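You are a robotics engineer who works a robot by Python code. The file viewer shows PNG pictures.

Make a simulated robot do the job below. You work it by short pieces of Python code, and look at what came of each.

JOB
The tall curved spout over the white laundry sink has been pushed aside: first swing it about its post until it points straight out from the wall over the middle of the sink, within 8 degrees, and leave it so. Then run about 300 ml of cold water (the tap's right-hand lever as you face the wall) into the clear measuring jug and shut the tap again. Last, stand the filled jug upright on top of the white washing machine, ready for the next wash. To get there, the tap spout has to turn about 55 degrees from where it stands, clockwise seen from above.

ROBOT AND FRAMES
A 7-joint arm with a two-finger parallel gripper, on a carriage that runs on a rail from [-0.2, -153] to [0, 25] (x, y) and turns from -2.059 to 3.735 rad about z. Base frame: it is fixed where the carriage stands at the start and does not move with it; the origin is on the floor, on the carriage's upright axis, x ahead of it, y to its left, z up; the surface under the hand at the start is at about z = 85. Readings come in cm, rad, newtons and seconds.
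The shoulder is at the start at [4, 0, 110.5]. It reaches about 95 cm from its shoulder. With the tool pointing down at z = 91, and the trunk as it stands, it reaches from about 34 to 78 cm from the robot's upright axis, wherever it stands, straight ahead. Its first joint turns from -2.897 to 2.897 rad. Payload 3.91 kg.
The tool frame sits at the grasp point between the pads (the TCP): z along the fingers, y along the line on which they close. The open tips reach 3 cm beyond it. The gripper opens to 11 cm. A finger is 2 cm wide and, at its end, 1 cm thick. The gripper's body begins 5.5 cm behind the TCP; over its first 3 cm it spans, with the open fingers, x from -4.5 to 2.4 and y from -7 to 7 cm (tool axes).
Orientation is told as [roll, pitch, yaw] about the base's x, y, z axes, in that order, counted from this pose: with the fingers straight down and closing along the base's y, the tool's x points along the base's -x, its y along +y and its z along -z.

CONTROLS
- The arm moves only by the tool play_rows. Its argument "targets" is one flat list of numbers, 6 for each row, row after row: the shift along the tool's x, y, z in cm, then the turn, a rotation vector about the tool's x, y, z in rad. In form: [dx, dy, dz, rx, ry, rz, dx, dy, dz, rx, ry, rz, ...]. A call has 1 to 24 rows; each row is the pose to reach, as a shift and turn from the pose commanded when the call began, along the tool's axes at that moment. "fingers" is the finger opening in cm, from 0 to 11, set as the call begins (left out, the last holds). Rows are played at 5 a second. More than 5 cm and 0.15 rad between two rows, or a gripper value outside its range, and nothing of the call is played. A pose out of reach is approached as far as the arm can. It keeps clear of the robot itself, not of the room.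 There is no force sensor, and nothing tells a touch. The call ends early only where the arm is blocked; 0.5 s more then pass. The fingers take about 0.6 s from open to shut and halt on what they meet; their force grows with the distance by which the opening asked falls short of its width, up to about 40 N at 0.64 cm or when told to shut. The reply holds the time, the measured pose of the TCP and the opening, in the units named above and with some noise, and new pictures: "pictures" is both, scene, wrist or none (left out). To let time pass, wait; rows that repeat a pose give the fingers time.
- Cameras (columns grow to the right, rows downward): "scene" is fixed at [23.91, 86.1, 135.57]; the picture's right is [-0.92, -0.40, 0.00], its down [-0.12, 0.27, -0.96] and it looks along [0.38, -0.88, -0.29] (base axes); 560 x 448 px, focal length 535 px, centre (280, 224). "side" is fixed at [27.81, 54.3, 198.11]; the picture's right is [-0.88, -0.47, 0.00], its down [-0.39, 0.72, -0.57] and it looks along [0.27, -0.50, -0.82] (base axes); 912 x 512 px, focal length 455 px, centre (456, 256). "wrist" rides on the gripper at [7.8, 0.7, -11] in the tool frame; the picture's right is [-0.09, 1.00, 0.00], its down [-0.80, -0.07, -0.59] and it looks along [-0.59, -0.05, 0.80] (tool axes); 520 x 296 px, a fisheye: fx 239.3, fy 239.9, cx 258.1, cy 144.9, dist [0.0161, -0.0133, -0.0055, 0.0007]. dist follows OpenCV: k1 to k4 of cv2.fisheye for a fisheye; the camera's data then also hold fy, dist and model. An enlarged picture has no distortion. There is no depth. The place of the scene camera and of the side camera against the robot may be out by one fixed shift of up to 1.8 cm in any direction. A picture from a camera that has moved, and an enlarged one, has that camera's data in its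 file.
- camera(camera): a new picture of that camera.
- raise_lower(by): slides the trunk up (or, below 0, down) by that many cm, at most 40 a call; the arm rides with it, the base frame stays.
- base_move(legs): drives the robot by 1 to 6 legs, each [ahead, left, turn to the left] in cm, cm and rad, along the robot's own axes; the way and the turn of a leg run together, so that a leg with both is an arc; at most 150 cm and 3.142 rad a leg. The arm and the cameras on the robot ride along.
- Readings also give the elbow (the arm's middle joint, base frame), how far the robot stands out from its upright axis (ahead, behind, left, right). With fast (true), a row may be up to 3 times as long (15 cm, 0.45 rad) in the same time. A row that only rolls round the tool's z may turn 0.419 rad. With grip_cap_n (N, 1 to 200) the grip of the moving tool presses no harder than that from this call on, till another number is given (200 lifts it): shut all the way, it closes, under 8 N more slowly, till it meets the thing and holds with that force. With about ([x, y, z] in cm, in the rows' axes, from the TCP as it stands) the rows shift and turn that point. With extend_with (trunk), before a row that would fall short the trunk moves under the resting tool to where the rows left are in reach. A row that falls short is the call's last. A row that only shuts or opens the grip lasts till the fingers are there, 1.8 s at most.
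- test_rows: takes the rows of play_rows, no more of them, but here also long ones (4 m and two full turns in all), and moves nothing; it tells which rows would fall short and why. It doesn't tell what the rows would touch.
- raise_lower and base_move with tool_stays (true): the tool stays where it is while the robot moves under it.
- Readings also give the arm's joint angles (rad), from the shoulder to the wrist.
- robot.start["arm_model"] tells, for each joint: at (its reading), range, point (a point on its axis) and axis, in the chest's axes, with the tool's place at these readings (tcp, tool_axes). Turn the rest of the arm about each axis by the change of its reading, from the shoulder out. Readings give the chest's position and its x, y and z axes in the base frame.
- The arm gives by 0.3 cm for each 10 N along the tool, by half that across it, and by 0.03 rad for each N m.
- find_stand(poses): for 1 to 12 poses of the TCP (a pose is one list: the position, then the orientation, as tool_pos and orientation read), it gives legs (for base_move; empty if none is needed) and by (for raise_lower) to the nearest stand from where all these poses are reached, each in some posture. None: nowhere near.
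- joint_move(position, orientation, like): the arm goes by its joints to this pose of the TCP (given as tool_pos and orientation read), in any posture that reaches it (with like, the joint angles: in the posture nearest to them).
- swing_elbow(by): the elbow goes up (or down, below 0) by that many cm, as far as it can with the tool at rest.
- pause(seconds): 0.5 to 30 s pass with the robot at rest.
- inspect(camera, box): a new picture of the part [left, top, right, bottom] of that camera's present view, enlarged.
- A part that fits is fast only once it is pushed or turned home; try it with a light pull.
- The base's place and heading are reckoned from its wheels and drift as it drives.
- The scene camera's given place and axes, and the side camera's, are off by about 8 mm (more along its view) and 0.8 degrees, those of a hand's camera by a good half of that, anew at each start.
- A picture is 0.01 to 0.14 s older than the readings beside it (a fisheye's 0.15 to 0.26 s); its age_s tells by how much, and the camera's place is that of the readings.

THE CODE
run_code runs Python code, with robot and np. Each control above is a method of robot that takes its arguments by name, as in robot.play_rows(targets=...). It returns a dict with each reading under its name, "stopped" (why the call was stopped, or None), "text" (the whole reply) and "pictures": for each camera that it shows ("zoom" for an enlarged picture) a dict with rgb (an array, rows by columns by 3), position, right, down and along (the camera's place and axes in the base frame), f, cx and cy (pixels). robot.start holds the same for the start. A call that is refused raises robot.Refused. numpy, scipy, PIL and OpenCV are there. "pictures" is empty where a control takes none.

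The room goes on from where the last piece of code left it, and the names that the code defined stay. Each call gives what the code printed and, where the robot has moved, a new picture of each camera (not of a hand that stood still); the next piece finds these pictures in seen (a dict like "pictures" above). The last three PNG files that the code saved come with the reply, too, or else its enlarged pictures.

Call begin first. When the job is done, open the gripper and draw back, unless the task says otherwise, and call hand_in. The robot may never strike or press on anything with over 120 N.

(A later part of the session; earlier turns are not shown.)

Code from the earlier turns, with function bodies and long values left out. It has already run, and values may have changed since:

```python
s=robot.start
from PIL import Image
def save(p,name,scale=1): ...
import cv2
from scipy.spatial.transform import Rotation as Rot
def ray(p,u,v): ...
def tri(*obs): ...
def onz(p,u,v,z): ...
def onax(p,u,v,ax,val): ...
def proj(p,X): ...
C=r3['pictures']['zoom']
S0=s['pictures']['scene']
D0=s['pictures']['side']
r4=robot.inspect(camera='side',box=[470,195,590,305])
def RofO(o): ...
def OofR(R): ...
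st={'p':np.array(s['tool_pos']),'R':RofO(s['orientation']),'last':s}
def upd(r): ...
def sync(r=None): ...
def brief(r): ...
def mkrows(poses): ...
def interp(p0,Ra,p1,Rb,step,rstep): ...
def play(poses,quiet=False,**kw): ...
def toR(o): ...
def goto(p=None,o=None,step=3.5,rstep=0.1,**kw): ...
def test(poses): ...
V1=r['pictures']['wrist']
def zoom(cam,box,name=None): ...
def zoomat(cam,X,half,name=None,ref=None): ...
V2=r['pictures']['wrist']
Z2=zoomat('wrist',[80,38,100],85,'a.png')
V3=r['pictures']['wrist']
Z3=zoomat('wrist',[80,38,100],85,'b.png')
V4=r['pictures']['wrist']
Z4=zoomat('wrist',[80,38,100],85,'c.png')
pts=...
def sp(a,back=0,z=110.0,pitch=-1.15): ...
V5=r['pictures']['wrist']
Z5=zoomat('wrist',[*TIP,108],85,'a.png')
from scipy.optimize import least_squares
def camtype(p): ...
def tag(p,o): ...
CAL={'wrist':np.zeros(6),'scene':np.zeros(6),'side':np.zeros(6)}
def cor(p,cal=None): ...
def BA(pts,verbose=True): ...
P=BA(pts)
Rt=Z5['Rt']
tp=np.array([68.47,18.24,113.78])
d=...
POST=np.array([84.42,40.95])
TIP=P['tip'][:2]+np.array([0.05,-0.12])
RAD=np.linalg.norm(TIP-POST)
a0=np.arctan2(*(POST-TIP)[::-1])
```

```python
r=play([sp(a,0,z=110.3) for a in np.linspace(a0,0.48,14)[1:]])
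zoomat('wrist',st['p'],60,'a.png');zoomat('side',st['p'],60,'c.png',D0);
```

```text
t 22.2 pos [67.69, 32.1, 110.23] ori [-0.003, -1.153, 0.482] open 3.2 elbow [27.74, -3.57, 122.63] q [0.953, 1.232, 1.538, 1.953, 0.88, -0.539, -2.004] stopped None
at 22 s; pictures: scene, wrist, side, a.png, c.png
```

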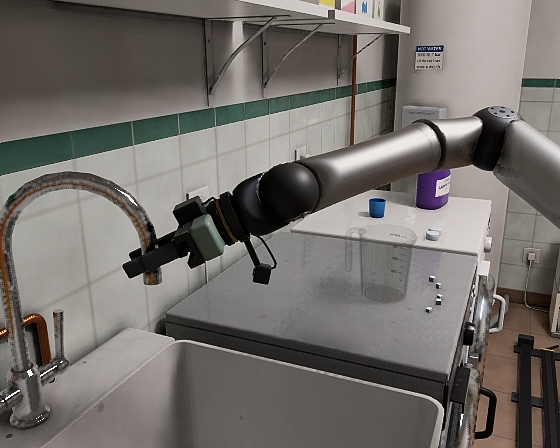

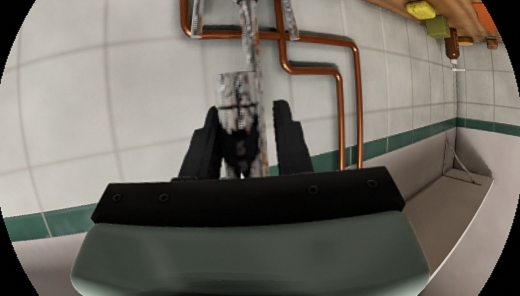

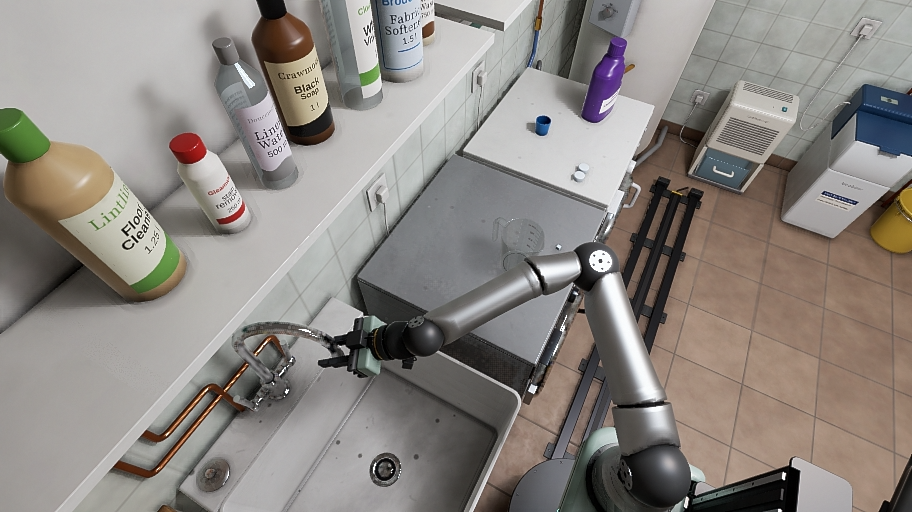

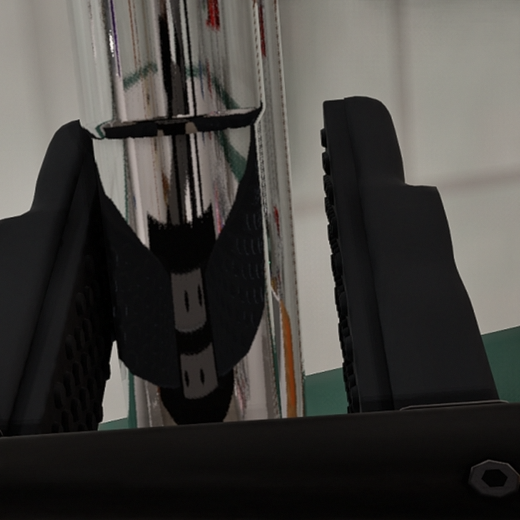

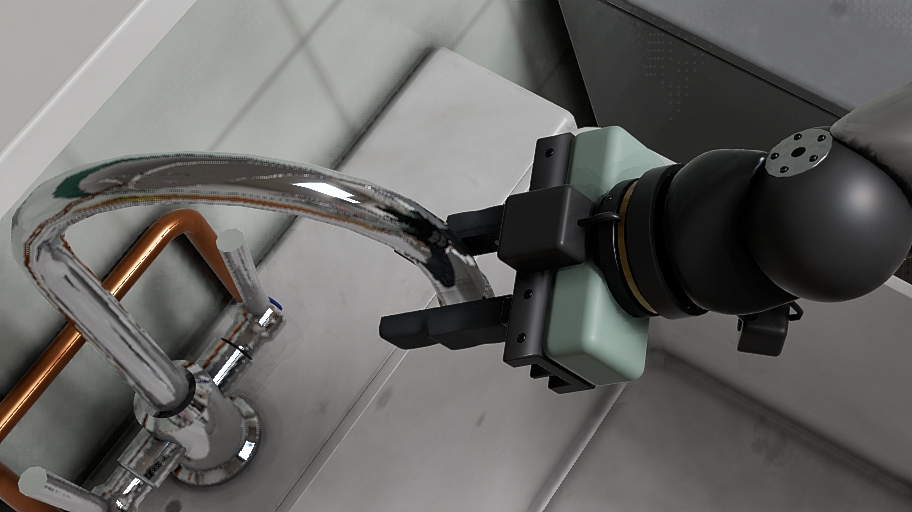

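```python
r=play([sp(a,0,z=110.3) for a in np.linspace(0.48,-0.025,15)[1:]])
if st['ok']:
    goto(fingers=7); 
    r=goto(*sp(0,10,z=108,pitch=-1.05),step=2,pictures='wrist')
    Z7=tag(zoomat('wrist',[70,41,102],85,'a.png'),st['last']['orientation'])
    B7=zoomat('side',[74,41,105],60,'c.png',D0); A7=zoomat('scene',[74,41,105],130,'b.png',S0)
    for q in (Z7,A7,B7): print(proj(cor(q),[[POST[0]-RAD,POST[1],106.64],[*POST,94.3]]))
```

```text
t 25.5 pos [65.55, 41.45, 110.35] ori [0.009, -1.146, -0.033] open 3.2 elbow [36.33, 7.39, 123.13] q [0.555, 1.229, 1.539, 1.96, 0.712, -1.351, -1.494] stopped None
t 26.0 pos [65.57, 41.41, 110.35] ori [0.009, -1.146, -0.033] open 6.99 elbow [36.66, 7.47, 123.29] q [0.555, 1.227, 1.538, 1.96, 0.712, -1.349, -1.494] stopped None
t 27.5 pos [56.85, 40.79, 112.9] ori [0.0, -1.046, 0.003] open 6.99 elbow [33.98, 5.32, 126.46] q [0.656, 1.152, 1.698, 2.173, 0.932, -1.454, -1.482] stopped None
Traceback (most recent call last):
  File "code12", line 5, in <module>
    Z7=tag(zoomat('wrist',[70,41,102],85,'a.png'),st['last']['orientation'])
                                                  ~~~~~~~~~~^^^^^^^^^^^^^^^
KeyError: 'orientation'
at 27 s; pictures: scene, wrist, side, a.png
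```

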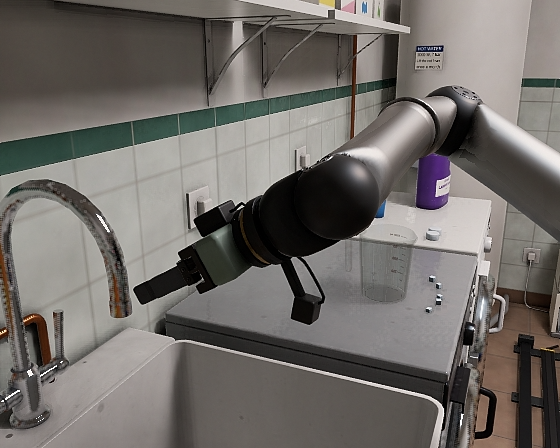

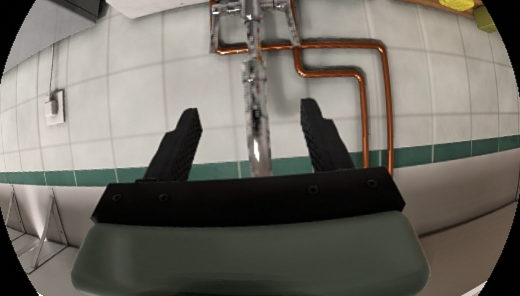

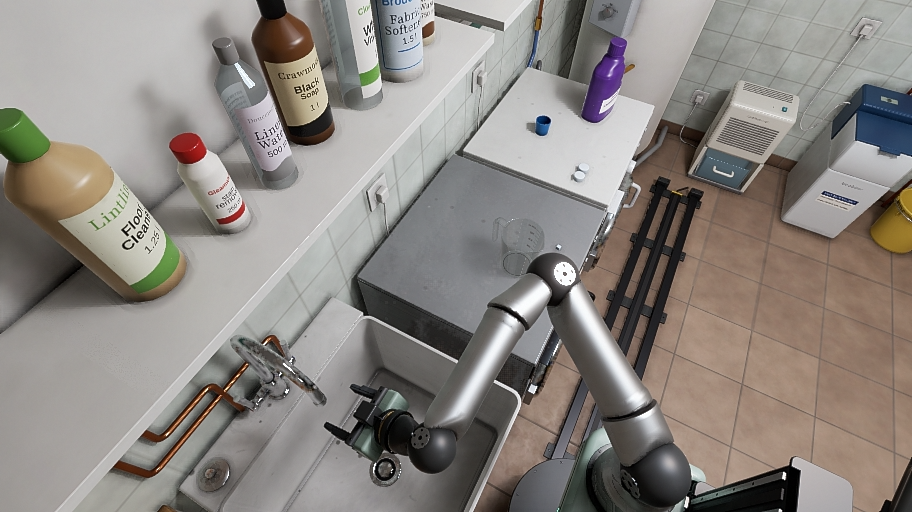

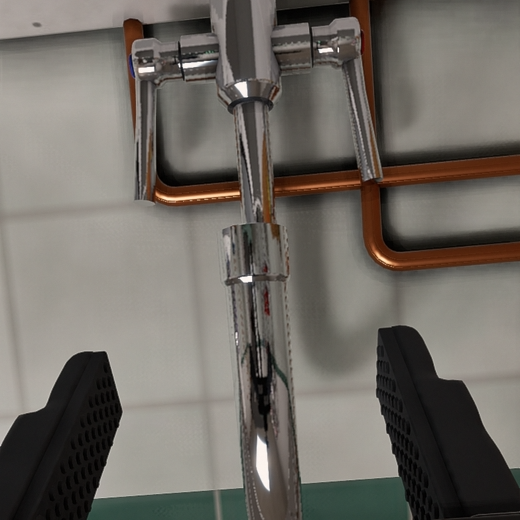

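```python
st['last']=r
def zoom(cam,box,name=None):
    r=robot.inspect(camera=cam,box=[float(b) for b in box]); p=r['pictures']['zoom']
    if cam=='wrist': tag(p,st['last']['orientation'])
    if name: save(p,name)
    return p
Z7=zoomat('wrist',[70,41,102],85)
B7=zoomat('side',[74,41,105],60,'c.png',D0); A7=zoomat('scene',[74,41,105],130,'b.png',S0)
for q in (Z7,A7,B7): print(proj(cor(q),[[POST[0]-RAD,POST[1],106.64],[*POST,94.3]]))
print(onz(cor(Z7),253,227,106.64), onax(cor(Z7),253,227,0,POST[0]-RAD))
```

```text
[[246.03 233.73]
 [249.47 104.75]]
[[211.69 222.26]
 [ 41.96 319.07]]
[[576.89 350.81]
 [359.37 258.2 ]]
[ 64.8   41.25 106.64] [ 65.67  41.22 106.43]
at 27 s; pictures: c.png, b.png
```

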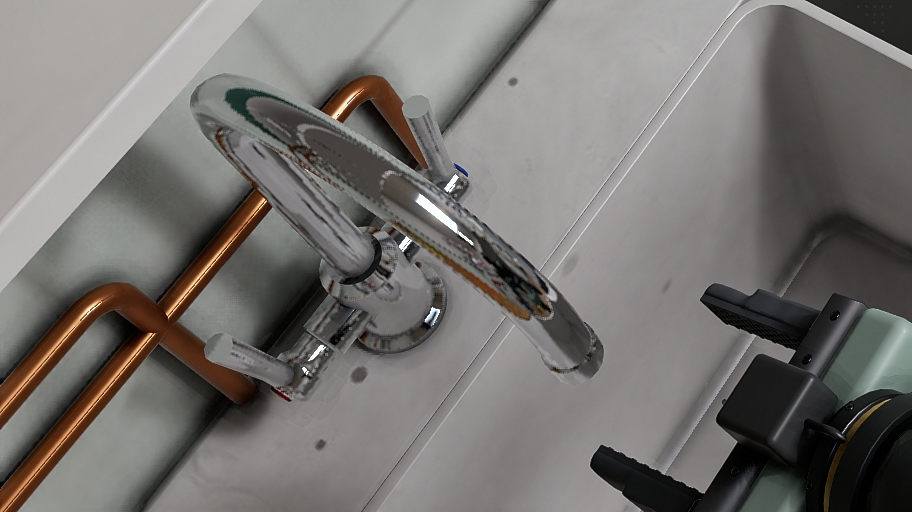

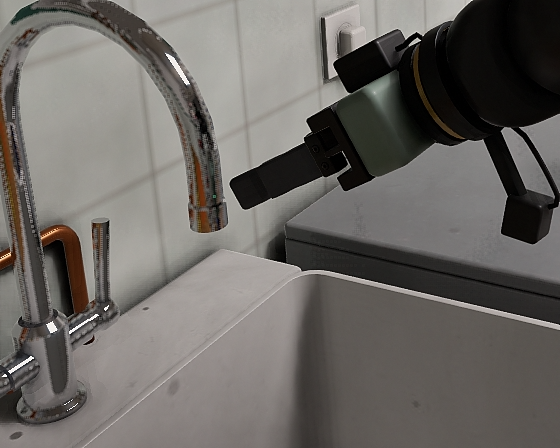

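```python
OUT=np.array([65.67,41.2])
goto([50,41,114],[0,-0.6,0])
r=upd(robot.swing_elbow(by=18)); brief(r)
r=goto([50,50,105],[0,-0.05,0],pictures='wrist'); V8=tag(r['pictures']['wrist'],r['orientation'])
Z8=zoomat('wrist',[62,41,58],80,'a.png')
r=goto([50,30,105],[0,-0.05,0],pictures='wrist'); V9=tag(r['pictures']['wrist'],r['orientation'])
Z9=zoomat('wrist',[62,41,58],80,'b.png')
```

```text
t 28.9 pos [50.0, 40.99, 114.11] ori [0.001, -0.597, 0.003] open 6.99 elbow [33.27, 5.19, 126.95] q [0.656, 1.148, 1.901, 2.089, 1.501, -1.581, -1.648] stopped None
t 30.6 pos [50.02, 40.96, 114.11] ori [-0.003, -0.601, 0.003] open 6.99 elbow [17.62, 14.49, 144.83] q [0.791, 0.421, 1.511, 2.089, 1.983, -0.826, -1.78] stopped None
t 32.3 pos [50.06, 49.79, 104.99] ori [0.003, -0.047, -0.002] open 6.99 elbow [33.06, 18.62, 134.67] q [0.278, 0.853, 1.255, 1.703, 2.243, -1.227, -1.943] stopped None
t 34.0 pos [49.95, 30.09, 104.95] ori [0.006, -0.049, 0.0] open 6.99 elbow [25.06, 5.47, 137.21] q [0.84, 0.789, 1.388, 1.95, 2.25, -1.147, -2.241] stopped None
at 34 s; pictures: scene, wrist, side, a.png, b.png
```

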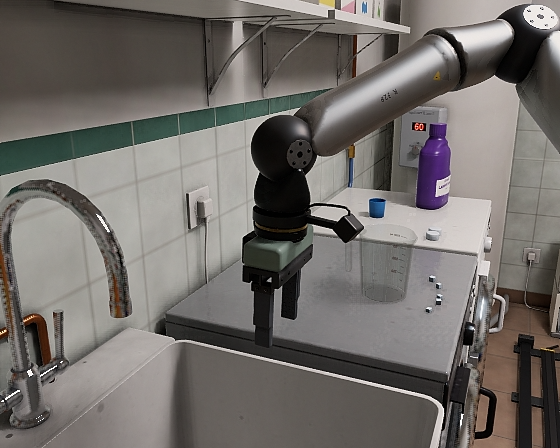

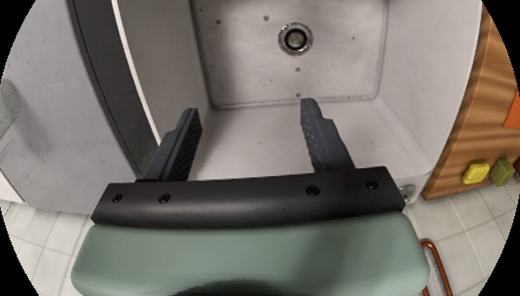

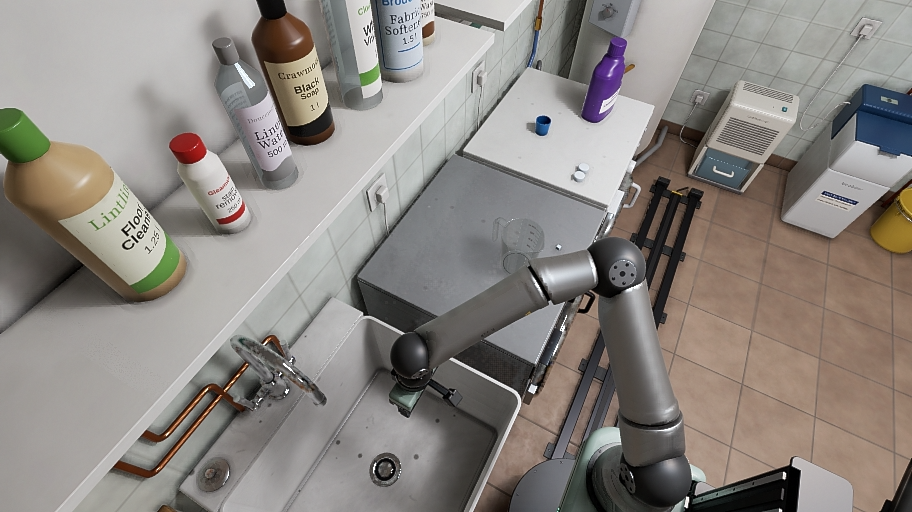

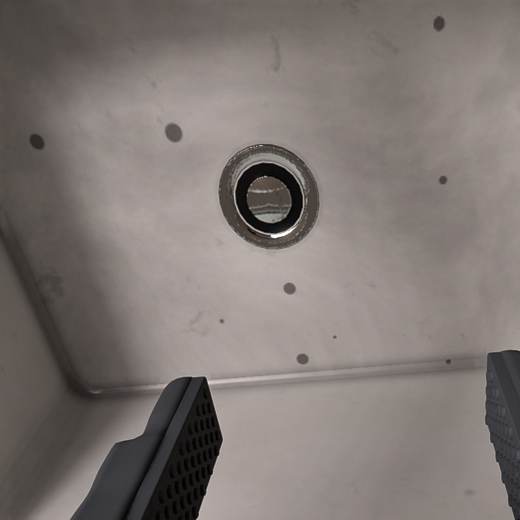

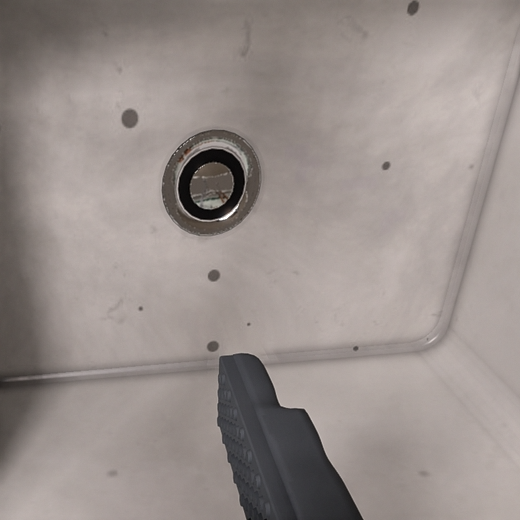

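```python
B8=zoomat('side',[62,41,57],55,'c.png',D0)
fl={'f1':[(Z8,289.5,288.5),(Z9,213.5,275.5)],'f2':[(Z8,302.5,359),(Z9,212.5,346.5)],'f3':[(Z8,173.5,132.5),(Z9,129.5,118)],'f4':[(Z8,443,180),(Z9,386,166)],'f5':[(Z8,439,23),(Z9,413,8)],
'f6':[(Z8,222,321),(Z9,141,308.5)],'f7':[(Z8,448,361.5),(Z9,355.5,348.5)],'dr':[(Z8,269,196),(Z9,211,183)]}
for k,o in fl.items():
    X,e=tri(*[(cor(p),u,v) for p,u,v in o]); print(k,X,e,proj(cor(B8),X))
print(onz(cor(Z8),250,376,57),onz(cor(Z8),273,248,57),onz(cor(Z8),100,385,57))
```

```text
f1 [66.34 41.51 54.09] [0.1, 0.1] [[389.94 266.75]]
f2 [74.33 41.63 54.19] [0.09, 0.09] [[287.38 204.07]]
f3 [51.55 33.72 53.87] [0.08, 0.08] [[653.08 272.87]]
f4 [57.4  57.17 54.05] [0.12, 0.12] [[357.64 596.02]]
f5 [45.68 57.02 53.84] [0.1, 0.1] [[526.41 708.18]]
f6 [69.18 33.94 54.2 ] [0.07, 0.07] [[422.27 135.93]]
f7 [75.88 57.43 54.49] [0.13, 0.13] [[106.29 429.78]]
dr [57.49 41.05 53.86] [0.06, 0.06] [[510.65 333.7 ]]
[74.43 36.21 57.  ] [61.29 41.08 57.  ] [74.04 20.09 57.  ]
at 34 s; pictures: c.png
```

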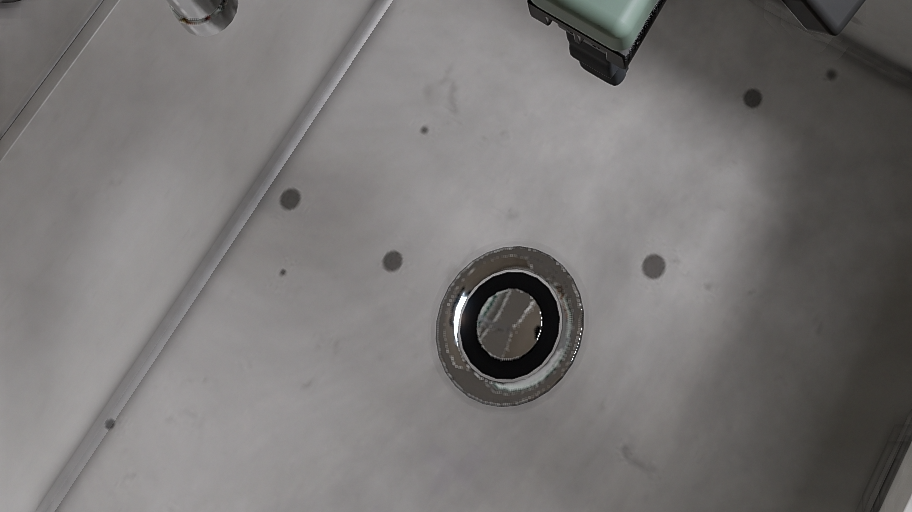

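```python
am=s['arm_model']
def fk(q,r=None):
    r=r or st['last']
    pts_=np.array(am['point'],float); ax=np.array(am['axis'],float); ax/=np.linalg.norm(ax,axis=1)[:,None]
    tcp=np.array(am['tcp'],float); TA=np.array(am['tool_axes'],float).T
    for i in range(7):
        Ri=Rot.from_rotvec(ax[i]*(q[i]-am['at'][i])).as_matrix(); c=pts_[i].copy()
        pts_[i+1:]=(pts_[i+1:]-c)@Ri.T+c; ax[i+1:]=ax[i+1:]@Ri.T; tcp=Ri@(tcp-c)+c; TA=Ri@TA
    CA=np.array(r['chest axes']).T; cp=np.array(r['chest position'])
    return pts_@CA.T+cp, CA@tcp+cp, CA@TA
print(fk(st['last']['joint angles']))
goto([40,15,115],[0,0,0])
r=upd(robot.joint_move(position=[40,5,116],orientation=[0,0,0],like=[0.5,0.1,0.1,1.9,0,1.1,-0.5])); brief(r); sync(r)
st['p']=np.array([40,5,116.]); st['R']=RofO([0,0,0])
r=goto([42,-12,116],[0,0,0],pictures='wrist',fingers=11); V10=tag(r['pictures']['wrist'],r['orientation'])
Z10=zoomat('wrist',[48,-23,93],62,'a.png')
```

```text
(array([[  3.92,  23.28,  94.59],
       [  3.92,  23.28, 110.59],
       [  9.32,  17.26, 118.62],
       [ 25.02,   5.33, 136.87],
       [ 34.55,  12.51, 134.77],
       [ 48.86,  30.05, 125.44],
       [ 49.19,  30.09, 118.45]]), array([ 49.82,  30.16, 104.96]), array([[-1.  , -0.  ,  0.05],
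       [-0.  ,  1.  ,  0.  ],
       [-0.05,  0.  , -1.  ]]))
t 35.7 pos [39.95, 15.06, 115.1] ori [0.006, -0.005, 0.002] open 6.99 elbow [8.26, -2.23, 138.46] q [1.552, 0.763, 1.864, 2.063, 2.409, -1.398, -2.581] stopped None
t 42.2 pos [40.01, 5.02, 115.97] ori [-0.001, 0.002, -0.001] open 6.99 elbow [9.6, 20.0, 147.99] q [0.55, 0.063, 0.086, 1.944, -0.009, 1.138, -0.461] stopped None
t 43.6 pos [42.06, -11.91, 116.09] ori [0.001, 0.002, -0.001] open 11.0 elbow [16.39, 12.45, 144.76] q [0.721, 0.351, -0.031, 1.56, 0.009, 1.232, -0.754] stopped None
at 44 s; pictures: scene, wrist, side, a.png
```

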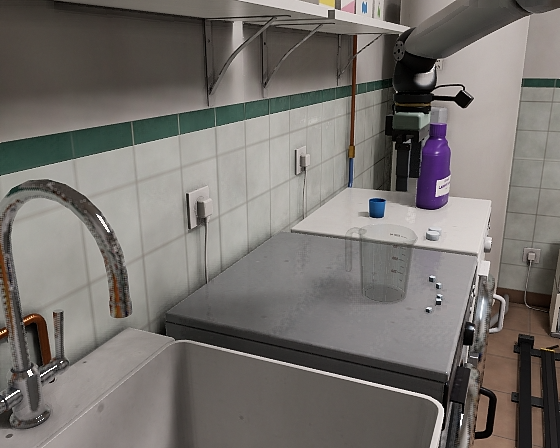

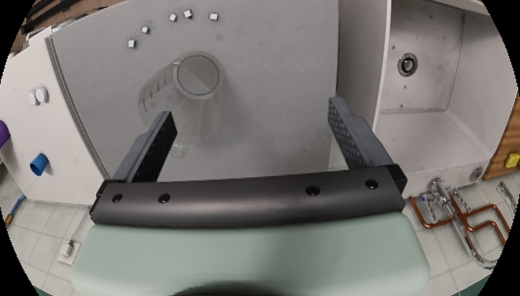

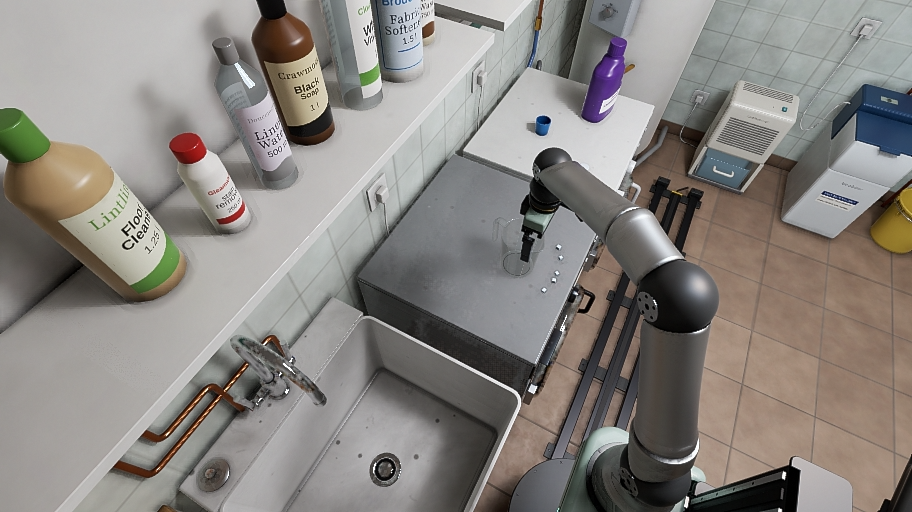

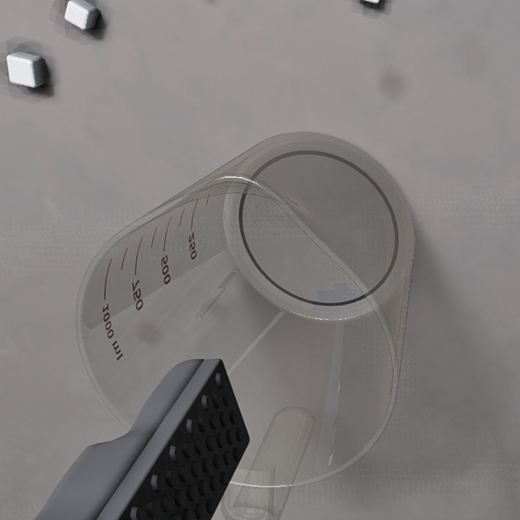

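```python
r=goto([46,-23,118],[0,-0.05,0],pictures='wrist'); V11=tag(r['pictures']['wrist'],r['orientation'])
Z11=zoomat('wrist',[48,-23,95],66,'a.png')
r=goto([45,-30,120],[0,-0.1,0],pictures='wrist'); V12=tag(r['pictures']['wrist'],r['orientation'])
Z12=zoomat('wrist',[48,-23,95],66,'b.png')
```

```text
t 44.9 pos [46.01, -23.12, 117.84] ori [0.003, -0.05, 0.0] open 11.0 elbow [21.22, 4.45, 138.93] q [0.824, 0.637, -0.04, 1.052, 0.065, 1.421, -0.866] stopped None
t 46.1 pos [45.2, -30.01, 119.94] ori [-0.001, -0.1, 0.004] open 11.0 elbow [22.34, -1.22, 133.24] q [0.927, 0.824, -0.03, 0.663, 0.105, 1.595, -0.942] stopped None
at 46 s; pictures: scene, wrist, side, a.png, b.png
```

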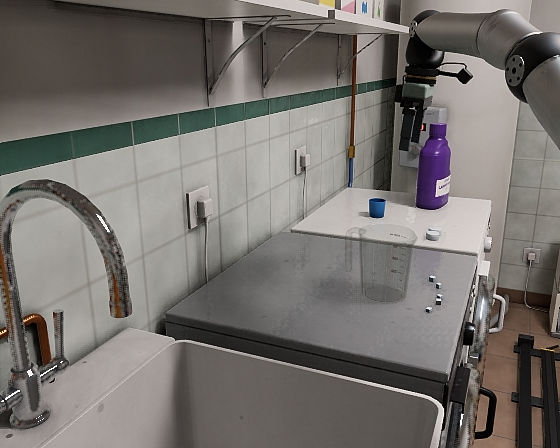

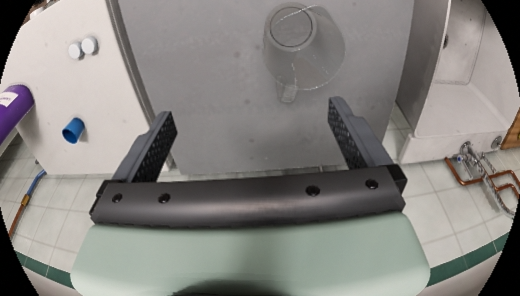

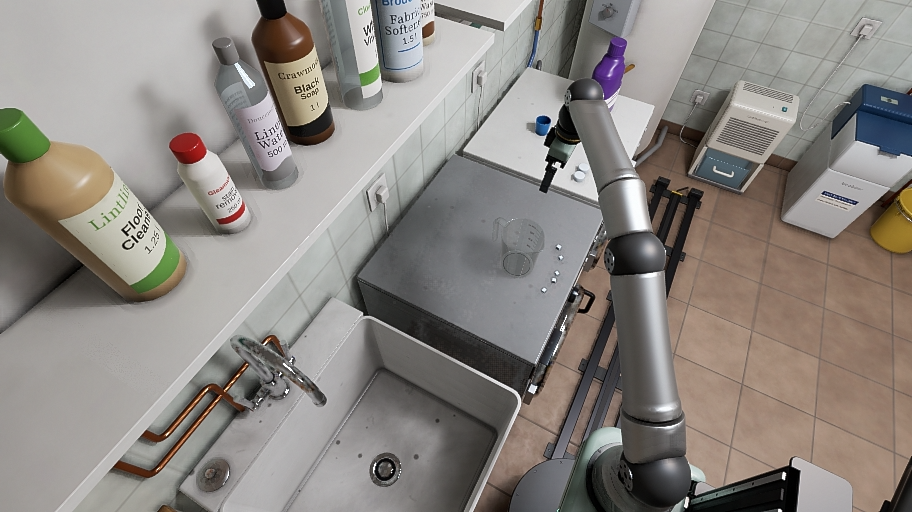

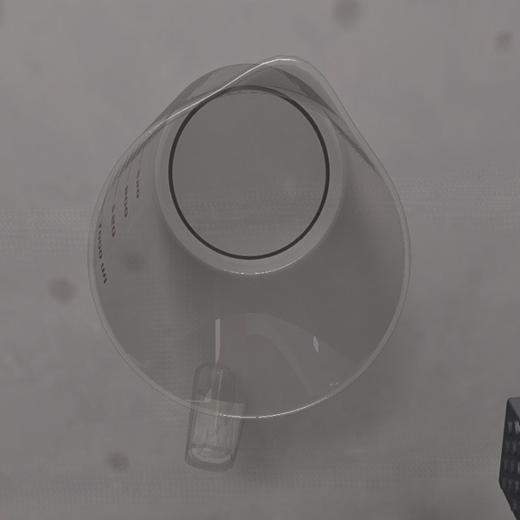

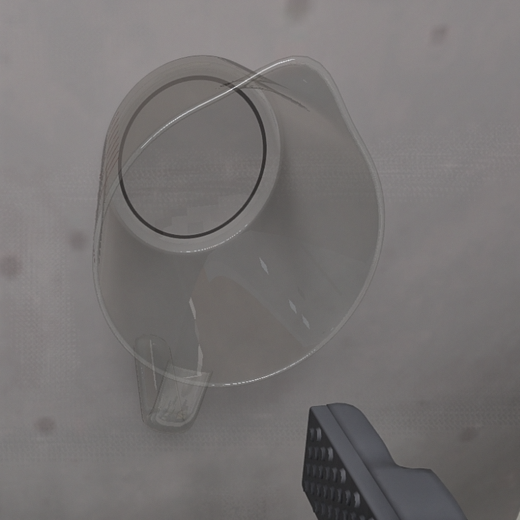

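```python
Dj=r4['pictures']['zoom']
def fitcirc(obs,x0):
    def res(x):
        out=[]
        for p,uvs in obs:
            q=cor(p)
            for uv in uvs:
                X=onz(q,*uv,x[2]); o,d=ray(q,*uv); e=X[:2]-x[:2]; n=e/np.linalg.norm(e)
                w=abs(d[2])/np.hypot(d[2],d[:2]@n)
                out.append((np.linalg.norm(e)-x[3])*w)
        return np.array(out)
    so=least_squares(res,x0); return so.x,np.round(so.fun,2)
ring=[(Z10,[(305,152),(397,240),(332,304),(241,215)]),(Z11,[(250,87),(328,172),(249,258),(171,174)]),(Z12,[(200,77),(265,150),(186,237),(120,163)])]
print('ring',*fitcirc(ring,[47,-23,85,4]))
rim=[(Z10,[(76,320),(397,385),(290,486),(100,405),(360,460)]),(Z11,[(88,255),(410,255),(250,418),(130,365),(370,362)]),(Z12,[(93,262),(384,215),(225,386),(330,337),(125,345)])]
print('rim',*fitcirc(rim,[47,-23,100,6]))
print('rim fixed cams',*fitcirc([(Dj,[(322,178),(412,107),(500,145),(345,235),(400,263)]),(C,[(165,112),(250,89),(330,104),(220,144)])],[47,-23,100,6]))
print('ring fixed cams',*fitcirc([(Dj,[(331,320),(457,324),(392,270),(398,374)]),(C,[(187,350),(324,353),(255,324),(256,380)])],[47,-23,85,4]))
base=[(Z10,[(305,132),(414,235),(335,320),(223,215)]),(Z11,[(250,64),(250,273),(155,175)]),(Z12,[(200,55),(186,252),(282,150)])]
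print('base',*fitcirc(base,[47,-23,85,4]))
print('lip',*tri((cor(Z10),240,176),(cor(Z11),290,56),(cor(Z12),303,57)))
print('handle end',*tri((cor(Z10),295,418),(cor(Z11),213,375),(cor(Z12),152,345),(cor(C),125,260),(cor(Dj),291,207)))
print('handle top',*tri((cor(Z11),214,440),(cor(Z12),176,403),(cor(C),145,106),(cor(Dj),318,113)))
for nm,a,b,c in [('1000',(106,299),(321,136),(486,158)),('750',(135,272),(318,177),(478,186)),('500',(164,250),(312,220),(470,215)),('250',(192,229),(308,268),(462,244))]:
    print(nm,*tri((cor(Z10),*a),(cor(C),*b),(cor(Dj),*c)))
print('cube',*tri((cor(Z10),25,68),(cor(C),437,287),(cor(Dj),591,240)))
print('spot',*tri((cor(Z10),392,82),(cor(Z11),347,8),(cor(Z12),298,3)), *tri((cor(Z11),503,38),(cor(Z12),439,33),(cor(Dj),384,501)), *tri((cor(Z11),118,461),(cor(Z12),45,424),(cor(Dj),238,121)))
```

```text
ring [ 47.99 -22.72  85.69   3.97] [ 0.04 -0.06 -0.06  0.03 -0.05  0.07  0.07 -0.1   0.03 -0.03  0.01  0.05]
rim [ 47.89 -22.77 100.04   5.83] [-0.03 -0.01 -0.1   0.14  0.02 -0.1   0.07  0.01 -0.05  0.04  0.06 -0.05  0.03 -0.05  0.01]
rim fixed cams [ 48.57 -22.75  99.83   5.86] [ 0.    0.13  0.    0.11  0.03 -0.13  0.07 -0.19 -0.18]
ring fixed cams [ 48.53 -22.99  85.28   4.06] [ 0.09 -0.07  0.03 -0.02 -0.1   0.07 -0.04  0.03]
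base [ 47.9  -22.67  85.92   4.82] [ 0.06 -0.04  0.02  0.03 -0.03  0.04 -0.13  0.07  0.04 -0.06]
lip [ 41.24 -20.85  99.76] [0.02, 0.05, 0.03]
handle end [ 57.26 -25.51  88.73] [0.27, 0.1, 0.24, 0.13, 0.32]
handle top [ 55.91 -25.08  98.84] [0.54, 0.64, 0.47, 0.73]
1000 [ 46.29 -28.43  97.35] [0.29, 0.08, 0.21]
750 [ 46.28 -28.24  94.8 ] [0.33, 0.09, 0.25]
500 [ 46.36 -28.01  92.1 ] [0.32, 0.15, 0.17]
250 [ 46.43 -27.86  89.07] [0.26, 0.1, 0.18]
cube [ 39.5  -34.03  86.62] [0.34, 0.12, 0.27]
spot [ 41.32 -17.72  85.65] [0.07, 0.11, 0.04] [ 43.29 -10.43  85.43] [0.15, 0.17, 0.32] [ 64.58 -32.78  85.11] [0.23, 0.29, 0.52]
at 46 s; pictures: none, as the robot has not moved
```

```python
JC=np.array([47.93,-22.74]); JZ=85.3; PH=np.radians(73.5); TAP=0.072
def jg(c,zb,phi,up=0):
    R=RofO([-TAP,0,phi-np.pi/2]); p=np.array([c[0]+5.57*np.cos(phi),c[1]+5.57*np.sin(phi),zb+12.2])
    return p-up*R[:,2],R
test([jg(JC,JZ,PH,10),jg(JC,JZ,PH),jg(JC,JZ+10,PH),jg([50,15],JZ+10,2.4),jg([52,41],JZ+8,np.pi),jg([52,41],58,np.pi),jg([67,41.2],58,np.pi),jg([67,41.2],54,np.pi)])
goto(*jg(JC,JZ,PH,14),fingers=4)
r=goto(*jg(JC,JZ,PH,7),step=2,pictures='wrist')
Z13=zoomat('wrist',[*JC,99],85,'a.png')
def circ(c,z,r_,n=48): 
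    t=np.linspace(0,2*np.pi,n,endpoint=False); return np.stack([c[0]+r_*np.cos(t),c[1]+r_*np.sin(t),np.full(n,z)],1)
def overlay(p,sets,name,scale=1):
    im=np.ascontiguousarray(p['rgb'].astype(np.uint8)).copy()
    if scale!=1: im=cv2.resize(im,None,fx=scale,fy=scale,interpolation=cv2.INTER_CUBIC)
    cols=[(255,0,0),(0,255,0),(0,120,255),(255,255,0),(255,0,255)]
    for i,X in enumerate(sets):
        for u,v in proj(cor(p),X): cv2.circle(im,(int(round(u*scale)),int(round(v*scale))),1,cols[i%5],-1)
    Image.fromarray(im).save(name)
overlay(Z13,[circ(JC,100.04,5.83),circ(JC,85.69,3.97)],'a.png',1.5)
zoomat('scene',[*JC,100],55,'b.png',S0);
```

```text
every row is in reach
t 47.5 pos [49.87, -16.29, 111.45] ori [-0.077, -0.003, -0.284] open 4.02 elbow [23.93, 8.93, 139.53] q [0.611, 0.604, -0.126, 1.293, 0.002, 1.213, -0.429] stopped None
t 48.7 pos [49.55, -16.86, 104.54] ori [-0.074, -0.001, -0.289] open 4.02 elbow [25.03, 7.18, 137.98] q [0.62, 0.67, -0.124, 1.379, 0.012, 1.065, -0.431] stopped None
at 49 s; pictures: scene, wrist, side, a.png, b.png
```

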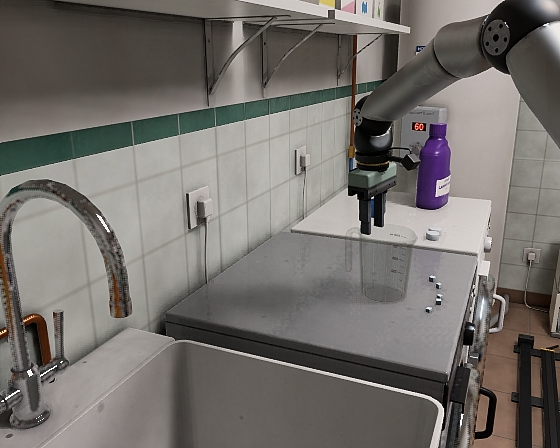

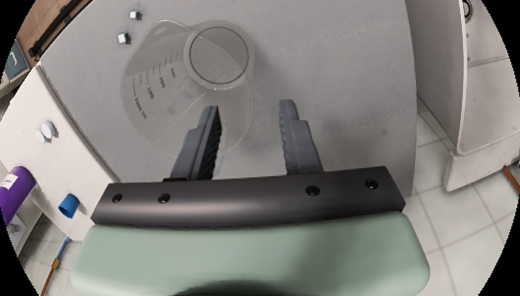

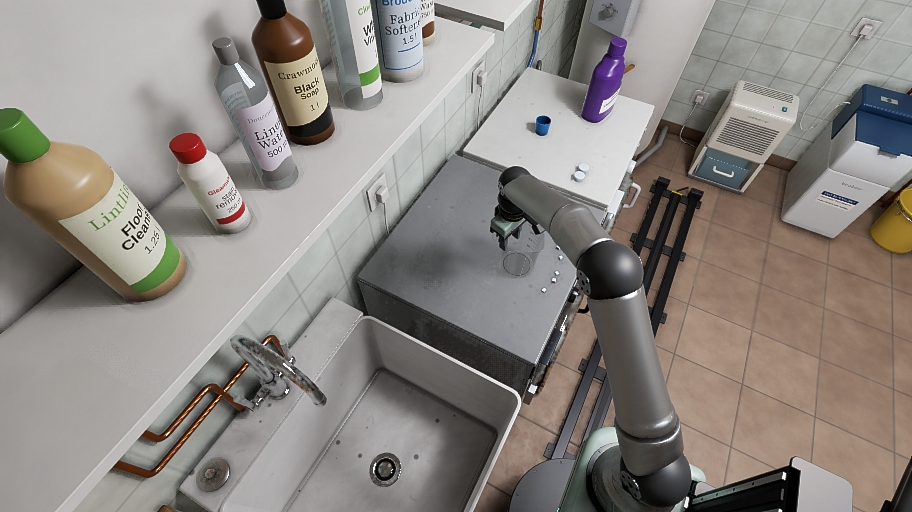

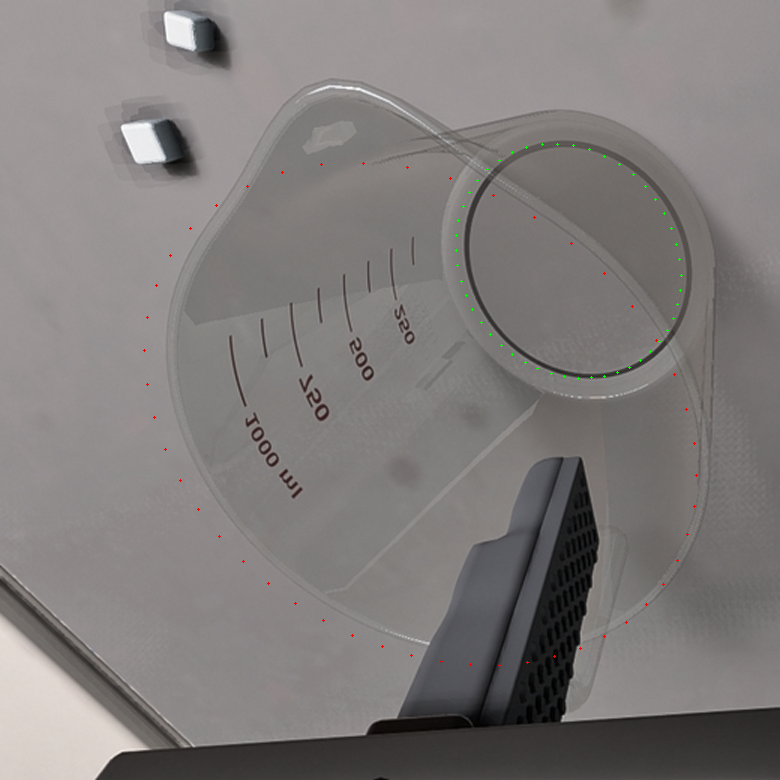

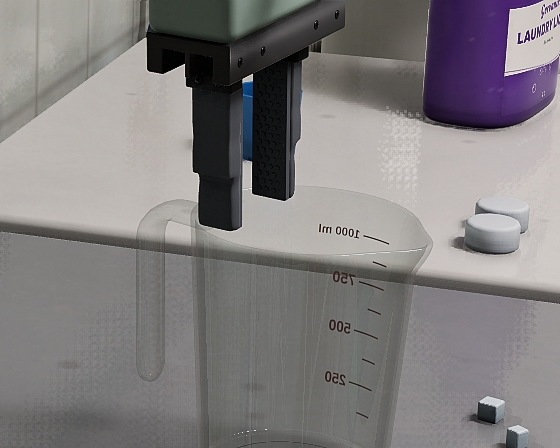

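```python
JC=JC+np.array([0.03,0.22])
r=goto(*jg(JC,JZ,PH,0),step=1.5)
goto(fingers=1.6); 
r=goto(pictures='wrist'); Z14=zoomat('wrist',st['p'],70,'a.png')
zoomat('scene',[*JC,95],55,'b.png',S0);
```

```text
t 50.0 pos [49.49, -17.1, 97.52] ori [-0.074, -0.001, -0.289] open 4.02 elbow [27.13, 5.99, 135.38] q [0.627, 0.756, -0.119, 1.436, 0.019, 0.925, -0.433] stopped None
t 50.6 pos [49.49, -17.11, 97.52] ori [-0.074, -0.001, -0.289] open 1.64 elbow [27.13, 5.99, 135.38] q [0.627, 0.756, -0.119, 1.436, 0.019, 0.925, -0.433] stopped None
t 50.9 pos [49.49, -17.11, 97.52] ori [-0.074, -0.001, -0.289] open 1.64 elbow [27.13, 5.99, 135.38] q [0.627, 0.756, -0.119, 1.436, 0.019, 0.925, -0.433] stopped None
at 51 s; pictures: scene, wrist, side, a.png, b.png
```

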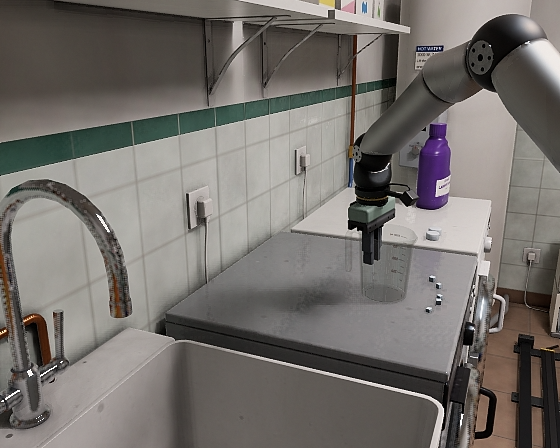

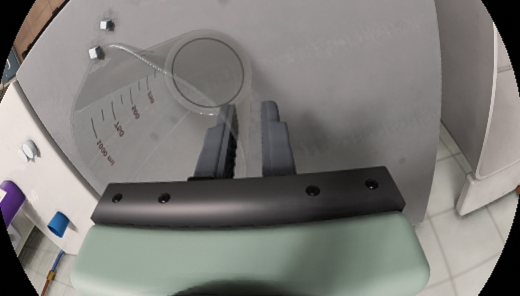

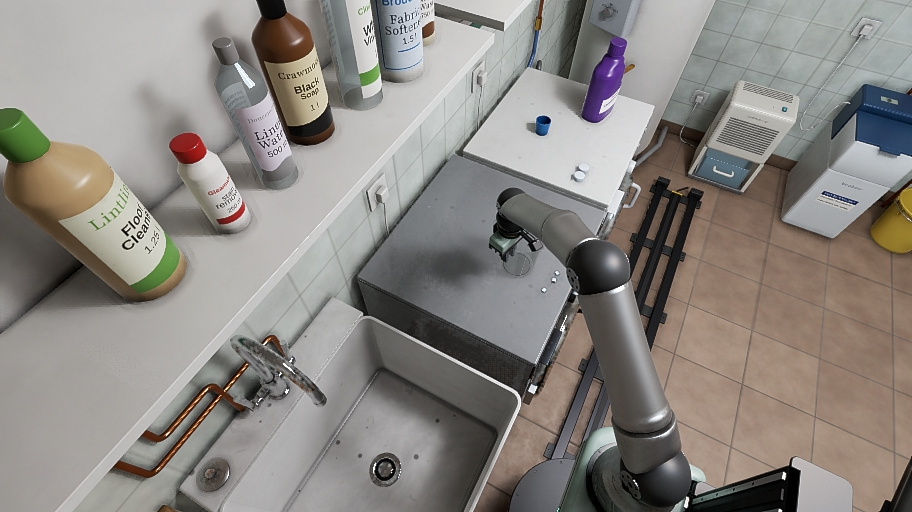

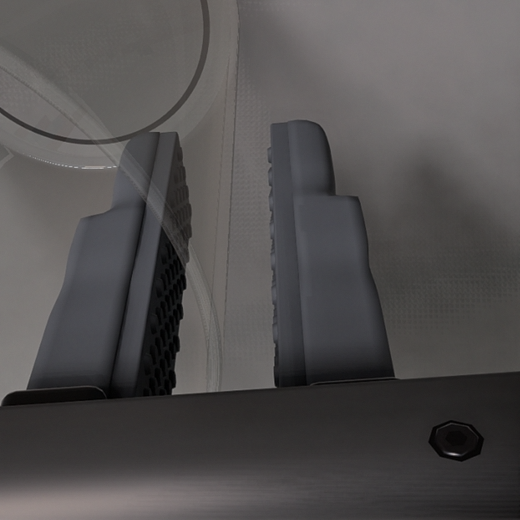

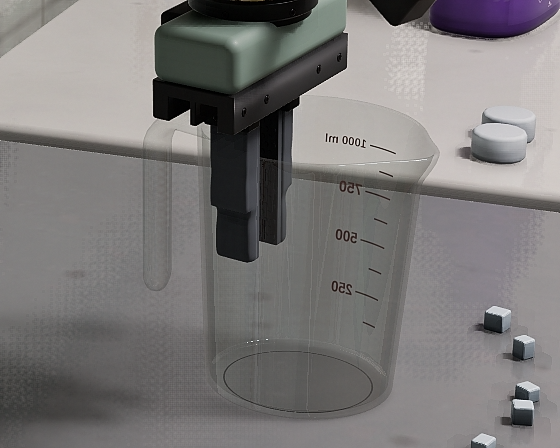

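```python
r=goto(fingers=0); r=goto(pictures='wrist'); G0=tag(r['pictures']['wrist'],r['orientation'])
ZG0=zoom('wrist',[60,10,280,200],'a.png')
r=goto(*jg(JC,JZ+5,PH,0),step=1.2,pictures='wrist')
ZG1=zoom('wrist',[60,10,280,200],'b.png')
A9=zoomat('scene',[*JC,97],65,'c.png',S0)
overlay(A9,[circ(JC+[0.55,-0.3],105.04-0.2,5.83),circ(JC+[0.55,-0.3],90.69-0.4,3.97)],'c.png',1.5)
```

```text
t 51.5 pos [49.48, -17.14, 97.54] ori [-0.074, -0.001, -0.289] open 0.46 elbow [26.99, 5.89, 135.38] q [0.627, 0.756, -0.119, 1.436, 0.019, 0.925, -0.433] stopped None
t 51.8 pos [49.48, -17.13, 97.54] ori [-0.074, -0.001, -0.289] open 0.46 elbow [27.05, 6.43, 135.6] q [0.627, 0.756, -0.119, 1.436, 0.017, 0.925, -0.433] stopped None
t 53.2 pos [49.51, -17.25, 102.55] ori [-0.069, 0.001, -0.29] open 0.46 elbow [25.71, 6.75, 137.8] q [0.625, 0.693, -0.122, 1.395, 0.016, 1.03, -0.436] stopped None
at 53 s; pictures: scene, wrist, side, a.png, b.png, c.png
```

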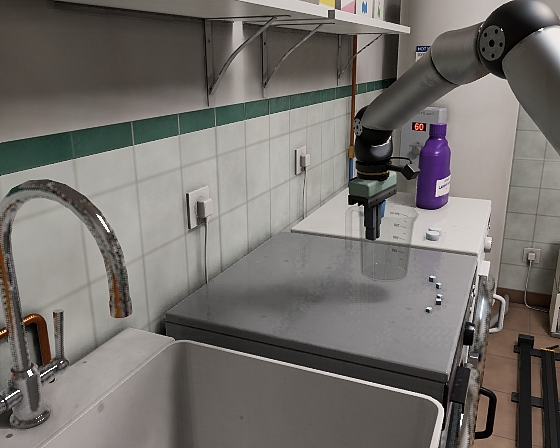

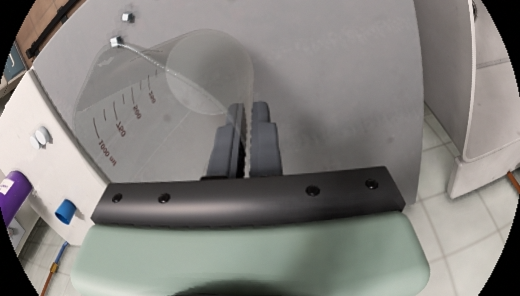

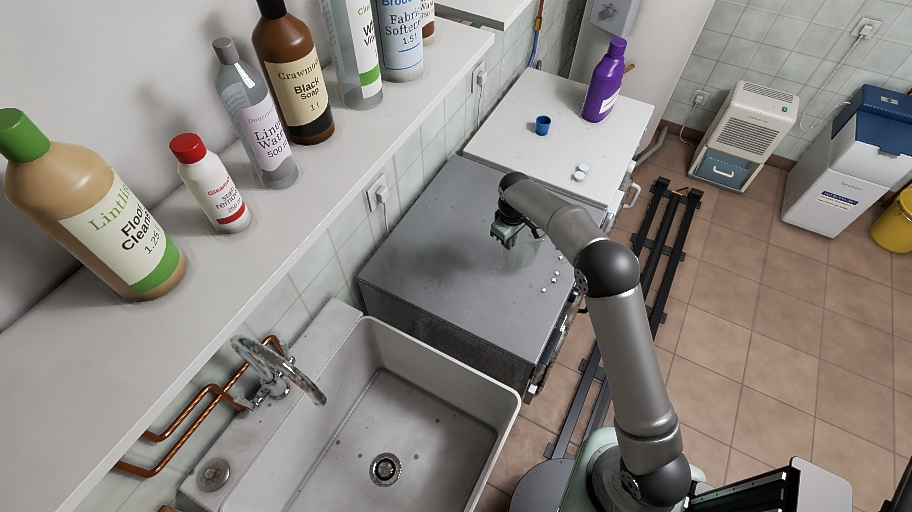

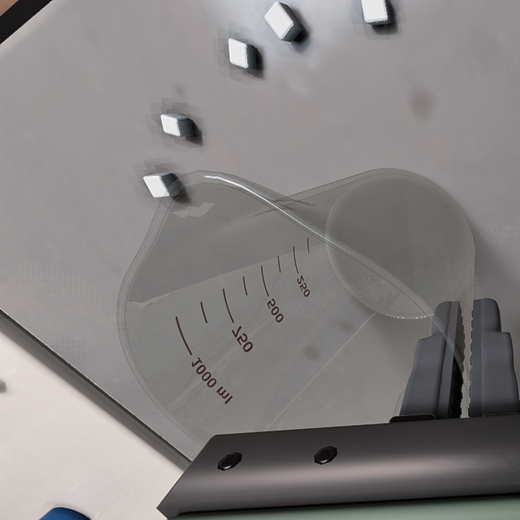

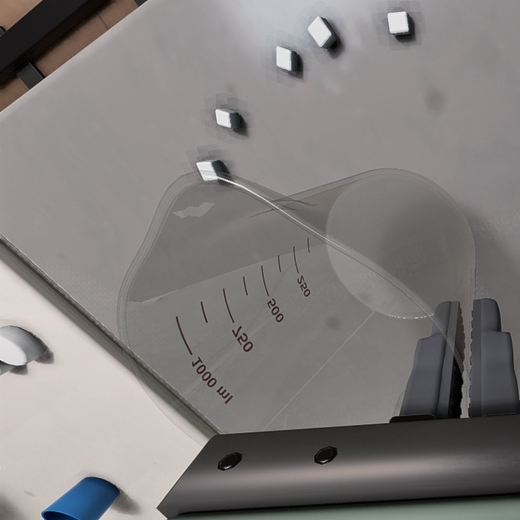

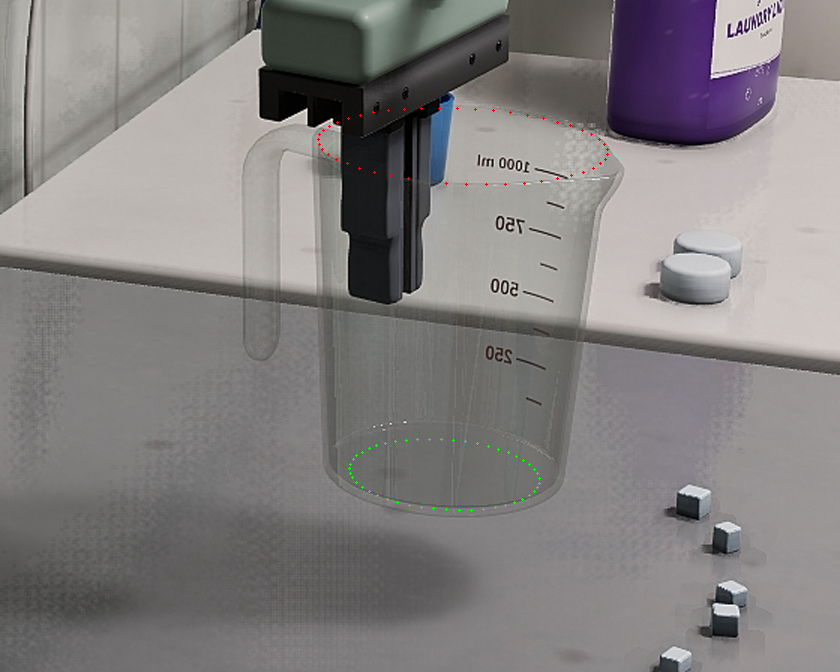

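```python
def jpath(wps,step=2.5,rstep=0.1):
    out=[]
    for (c0,z0,f0),(c1,z1,f1) in zip(wps[:-1],wps[1:]):
        a=np.array([*c0,z0],float);b=np.array([*c1,z1],float)
        n=max(1,int(np.ceil(np.linalg.norm(b-a)/step)),int(np.ceil(abs(f1-f0)/rstep)))
        for i in range(1,n+1):
            x=a+(b-a)*i/n; out.append(jg(x[:2],x[2],f0+(f1-f0)*i/n))
    return out
r=play(jpath([(JC,JZ+5,PH),(JC+[0,4],JZ+9,PH),([50,15],JZ+9,2.4),([53,41],JZ+9,np.pi)],step=3))
if st['ok']: r=play(jpath([([53,41],JZ+9,np.pi),([55,41],75,np.pi)]))
print(fk(r['joint angles'])[0])
```

```text
t 58.4 pos [47.38, 40.99, 106.59] ori [-0.076, 0.0, 1.573] open 0.46 elbow [19.14, 25.14, 145.55] q [-0.024, 0.319, 0.447, 1.929, -0.22, 0.866, -0.986] stopped None
t 60.5 pos [49.4, 40.82, 87.26] ori [-0.074, 0.002, 1.57] open 0.46 elbow [30.8, 28.74, 136.75] q [-0.168, 0.703, 0.264, 1.963, -0.45, 0.461, -0.805] stopped None
[[  3.95  23.11  94.57]
 [  3.95  23.11 110.57]
 [ 11.21  24.34 119.27]
 [ 30.75  28.65 137.2 ]
 [ 38.42  33.15 128.96]
 [ 47.9   40.75 107.71]
 [ 48.43  40.76 100.73]]
at 60 s; pictures: scene, wrist, side
```

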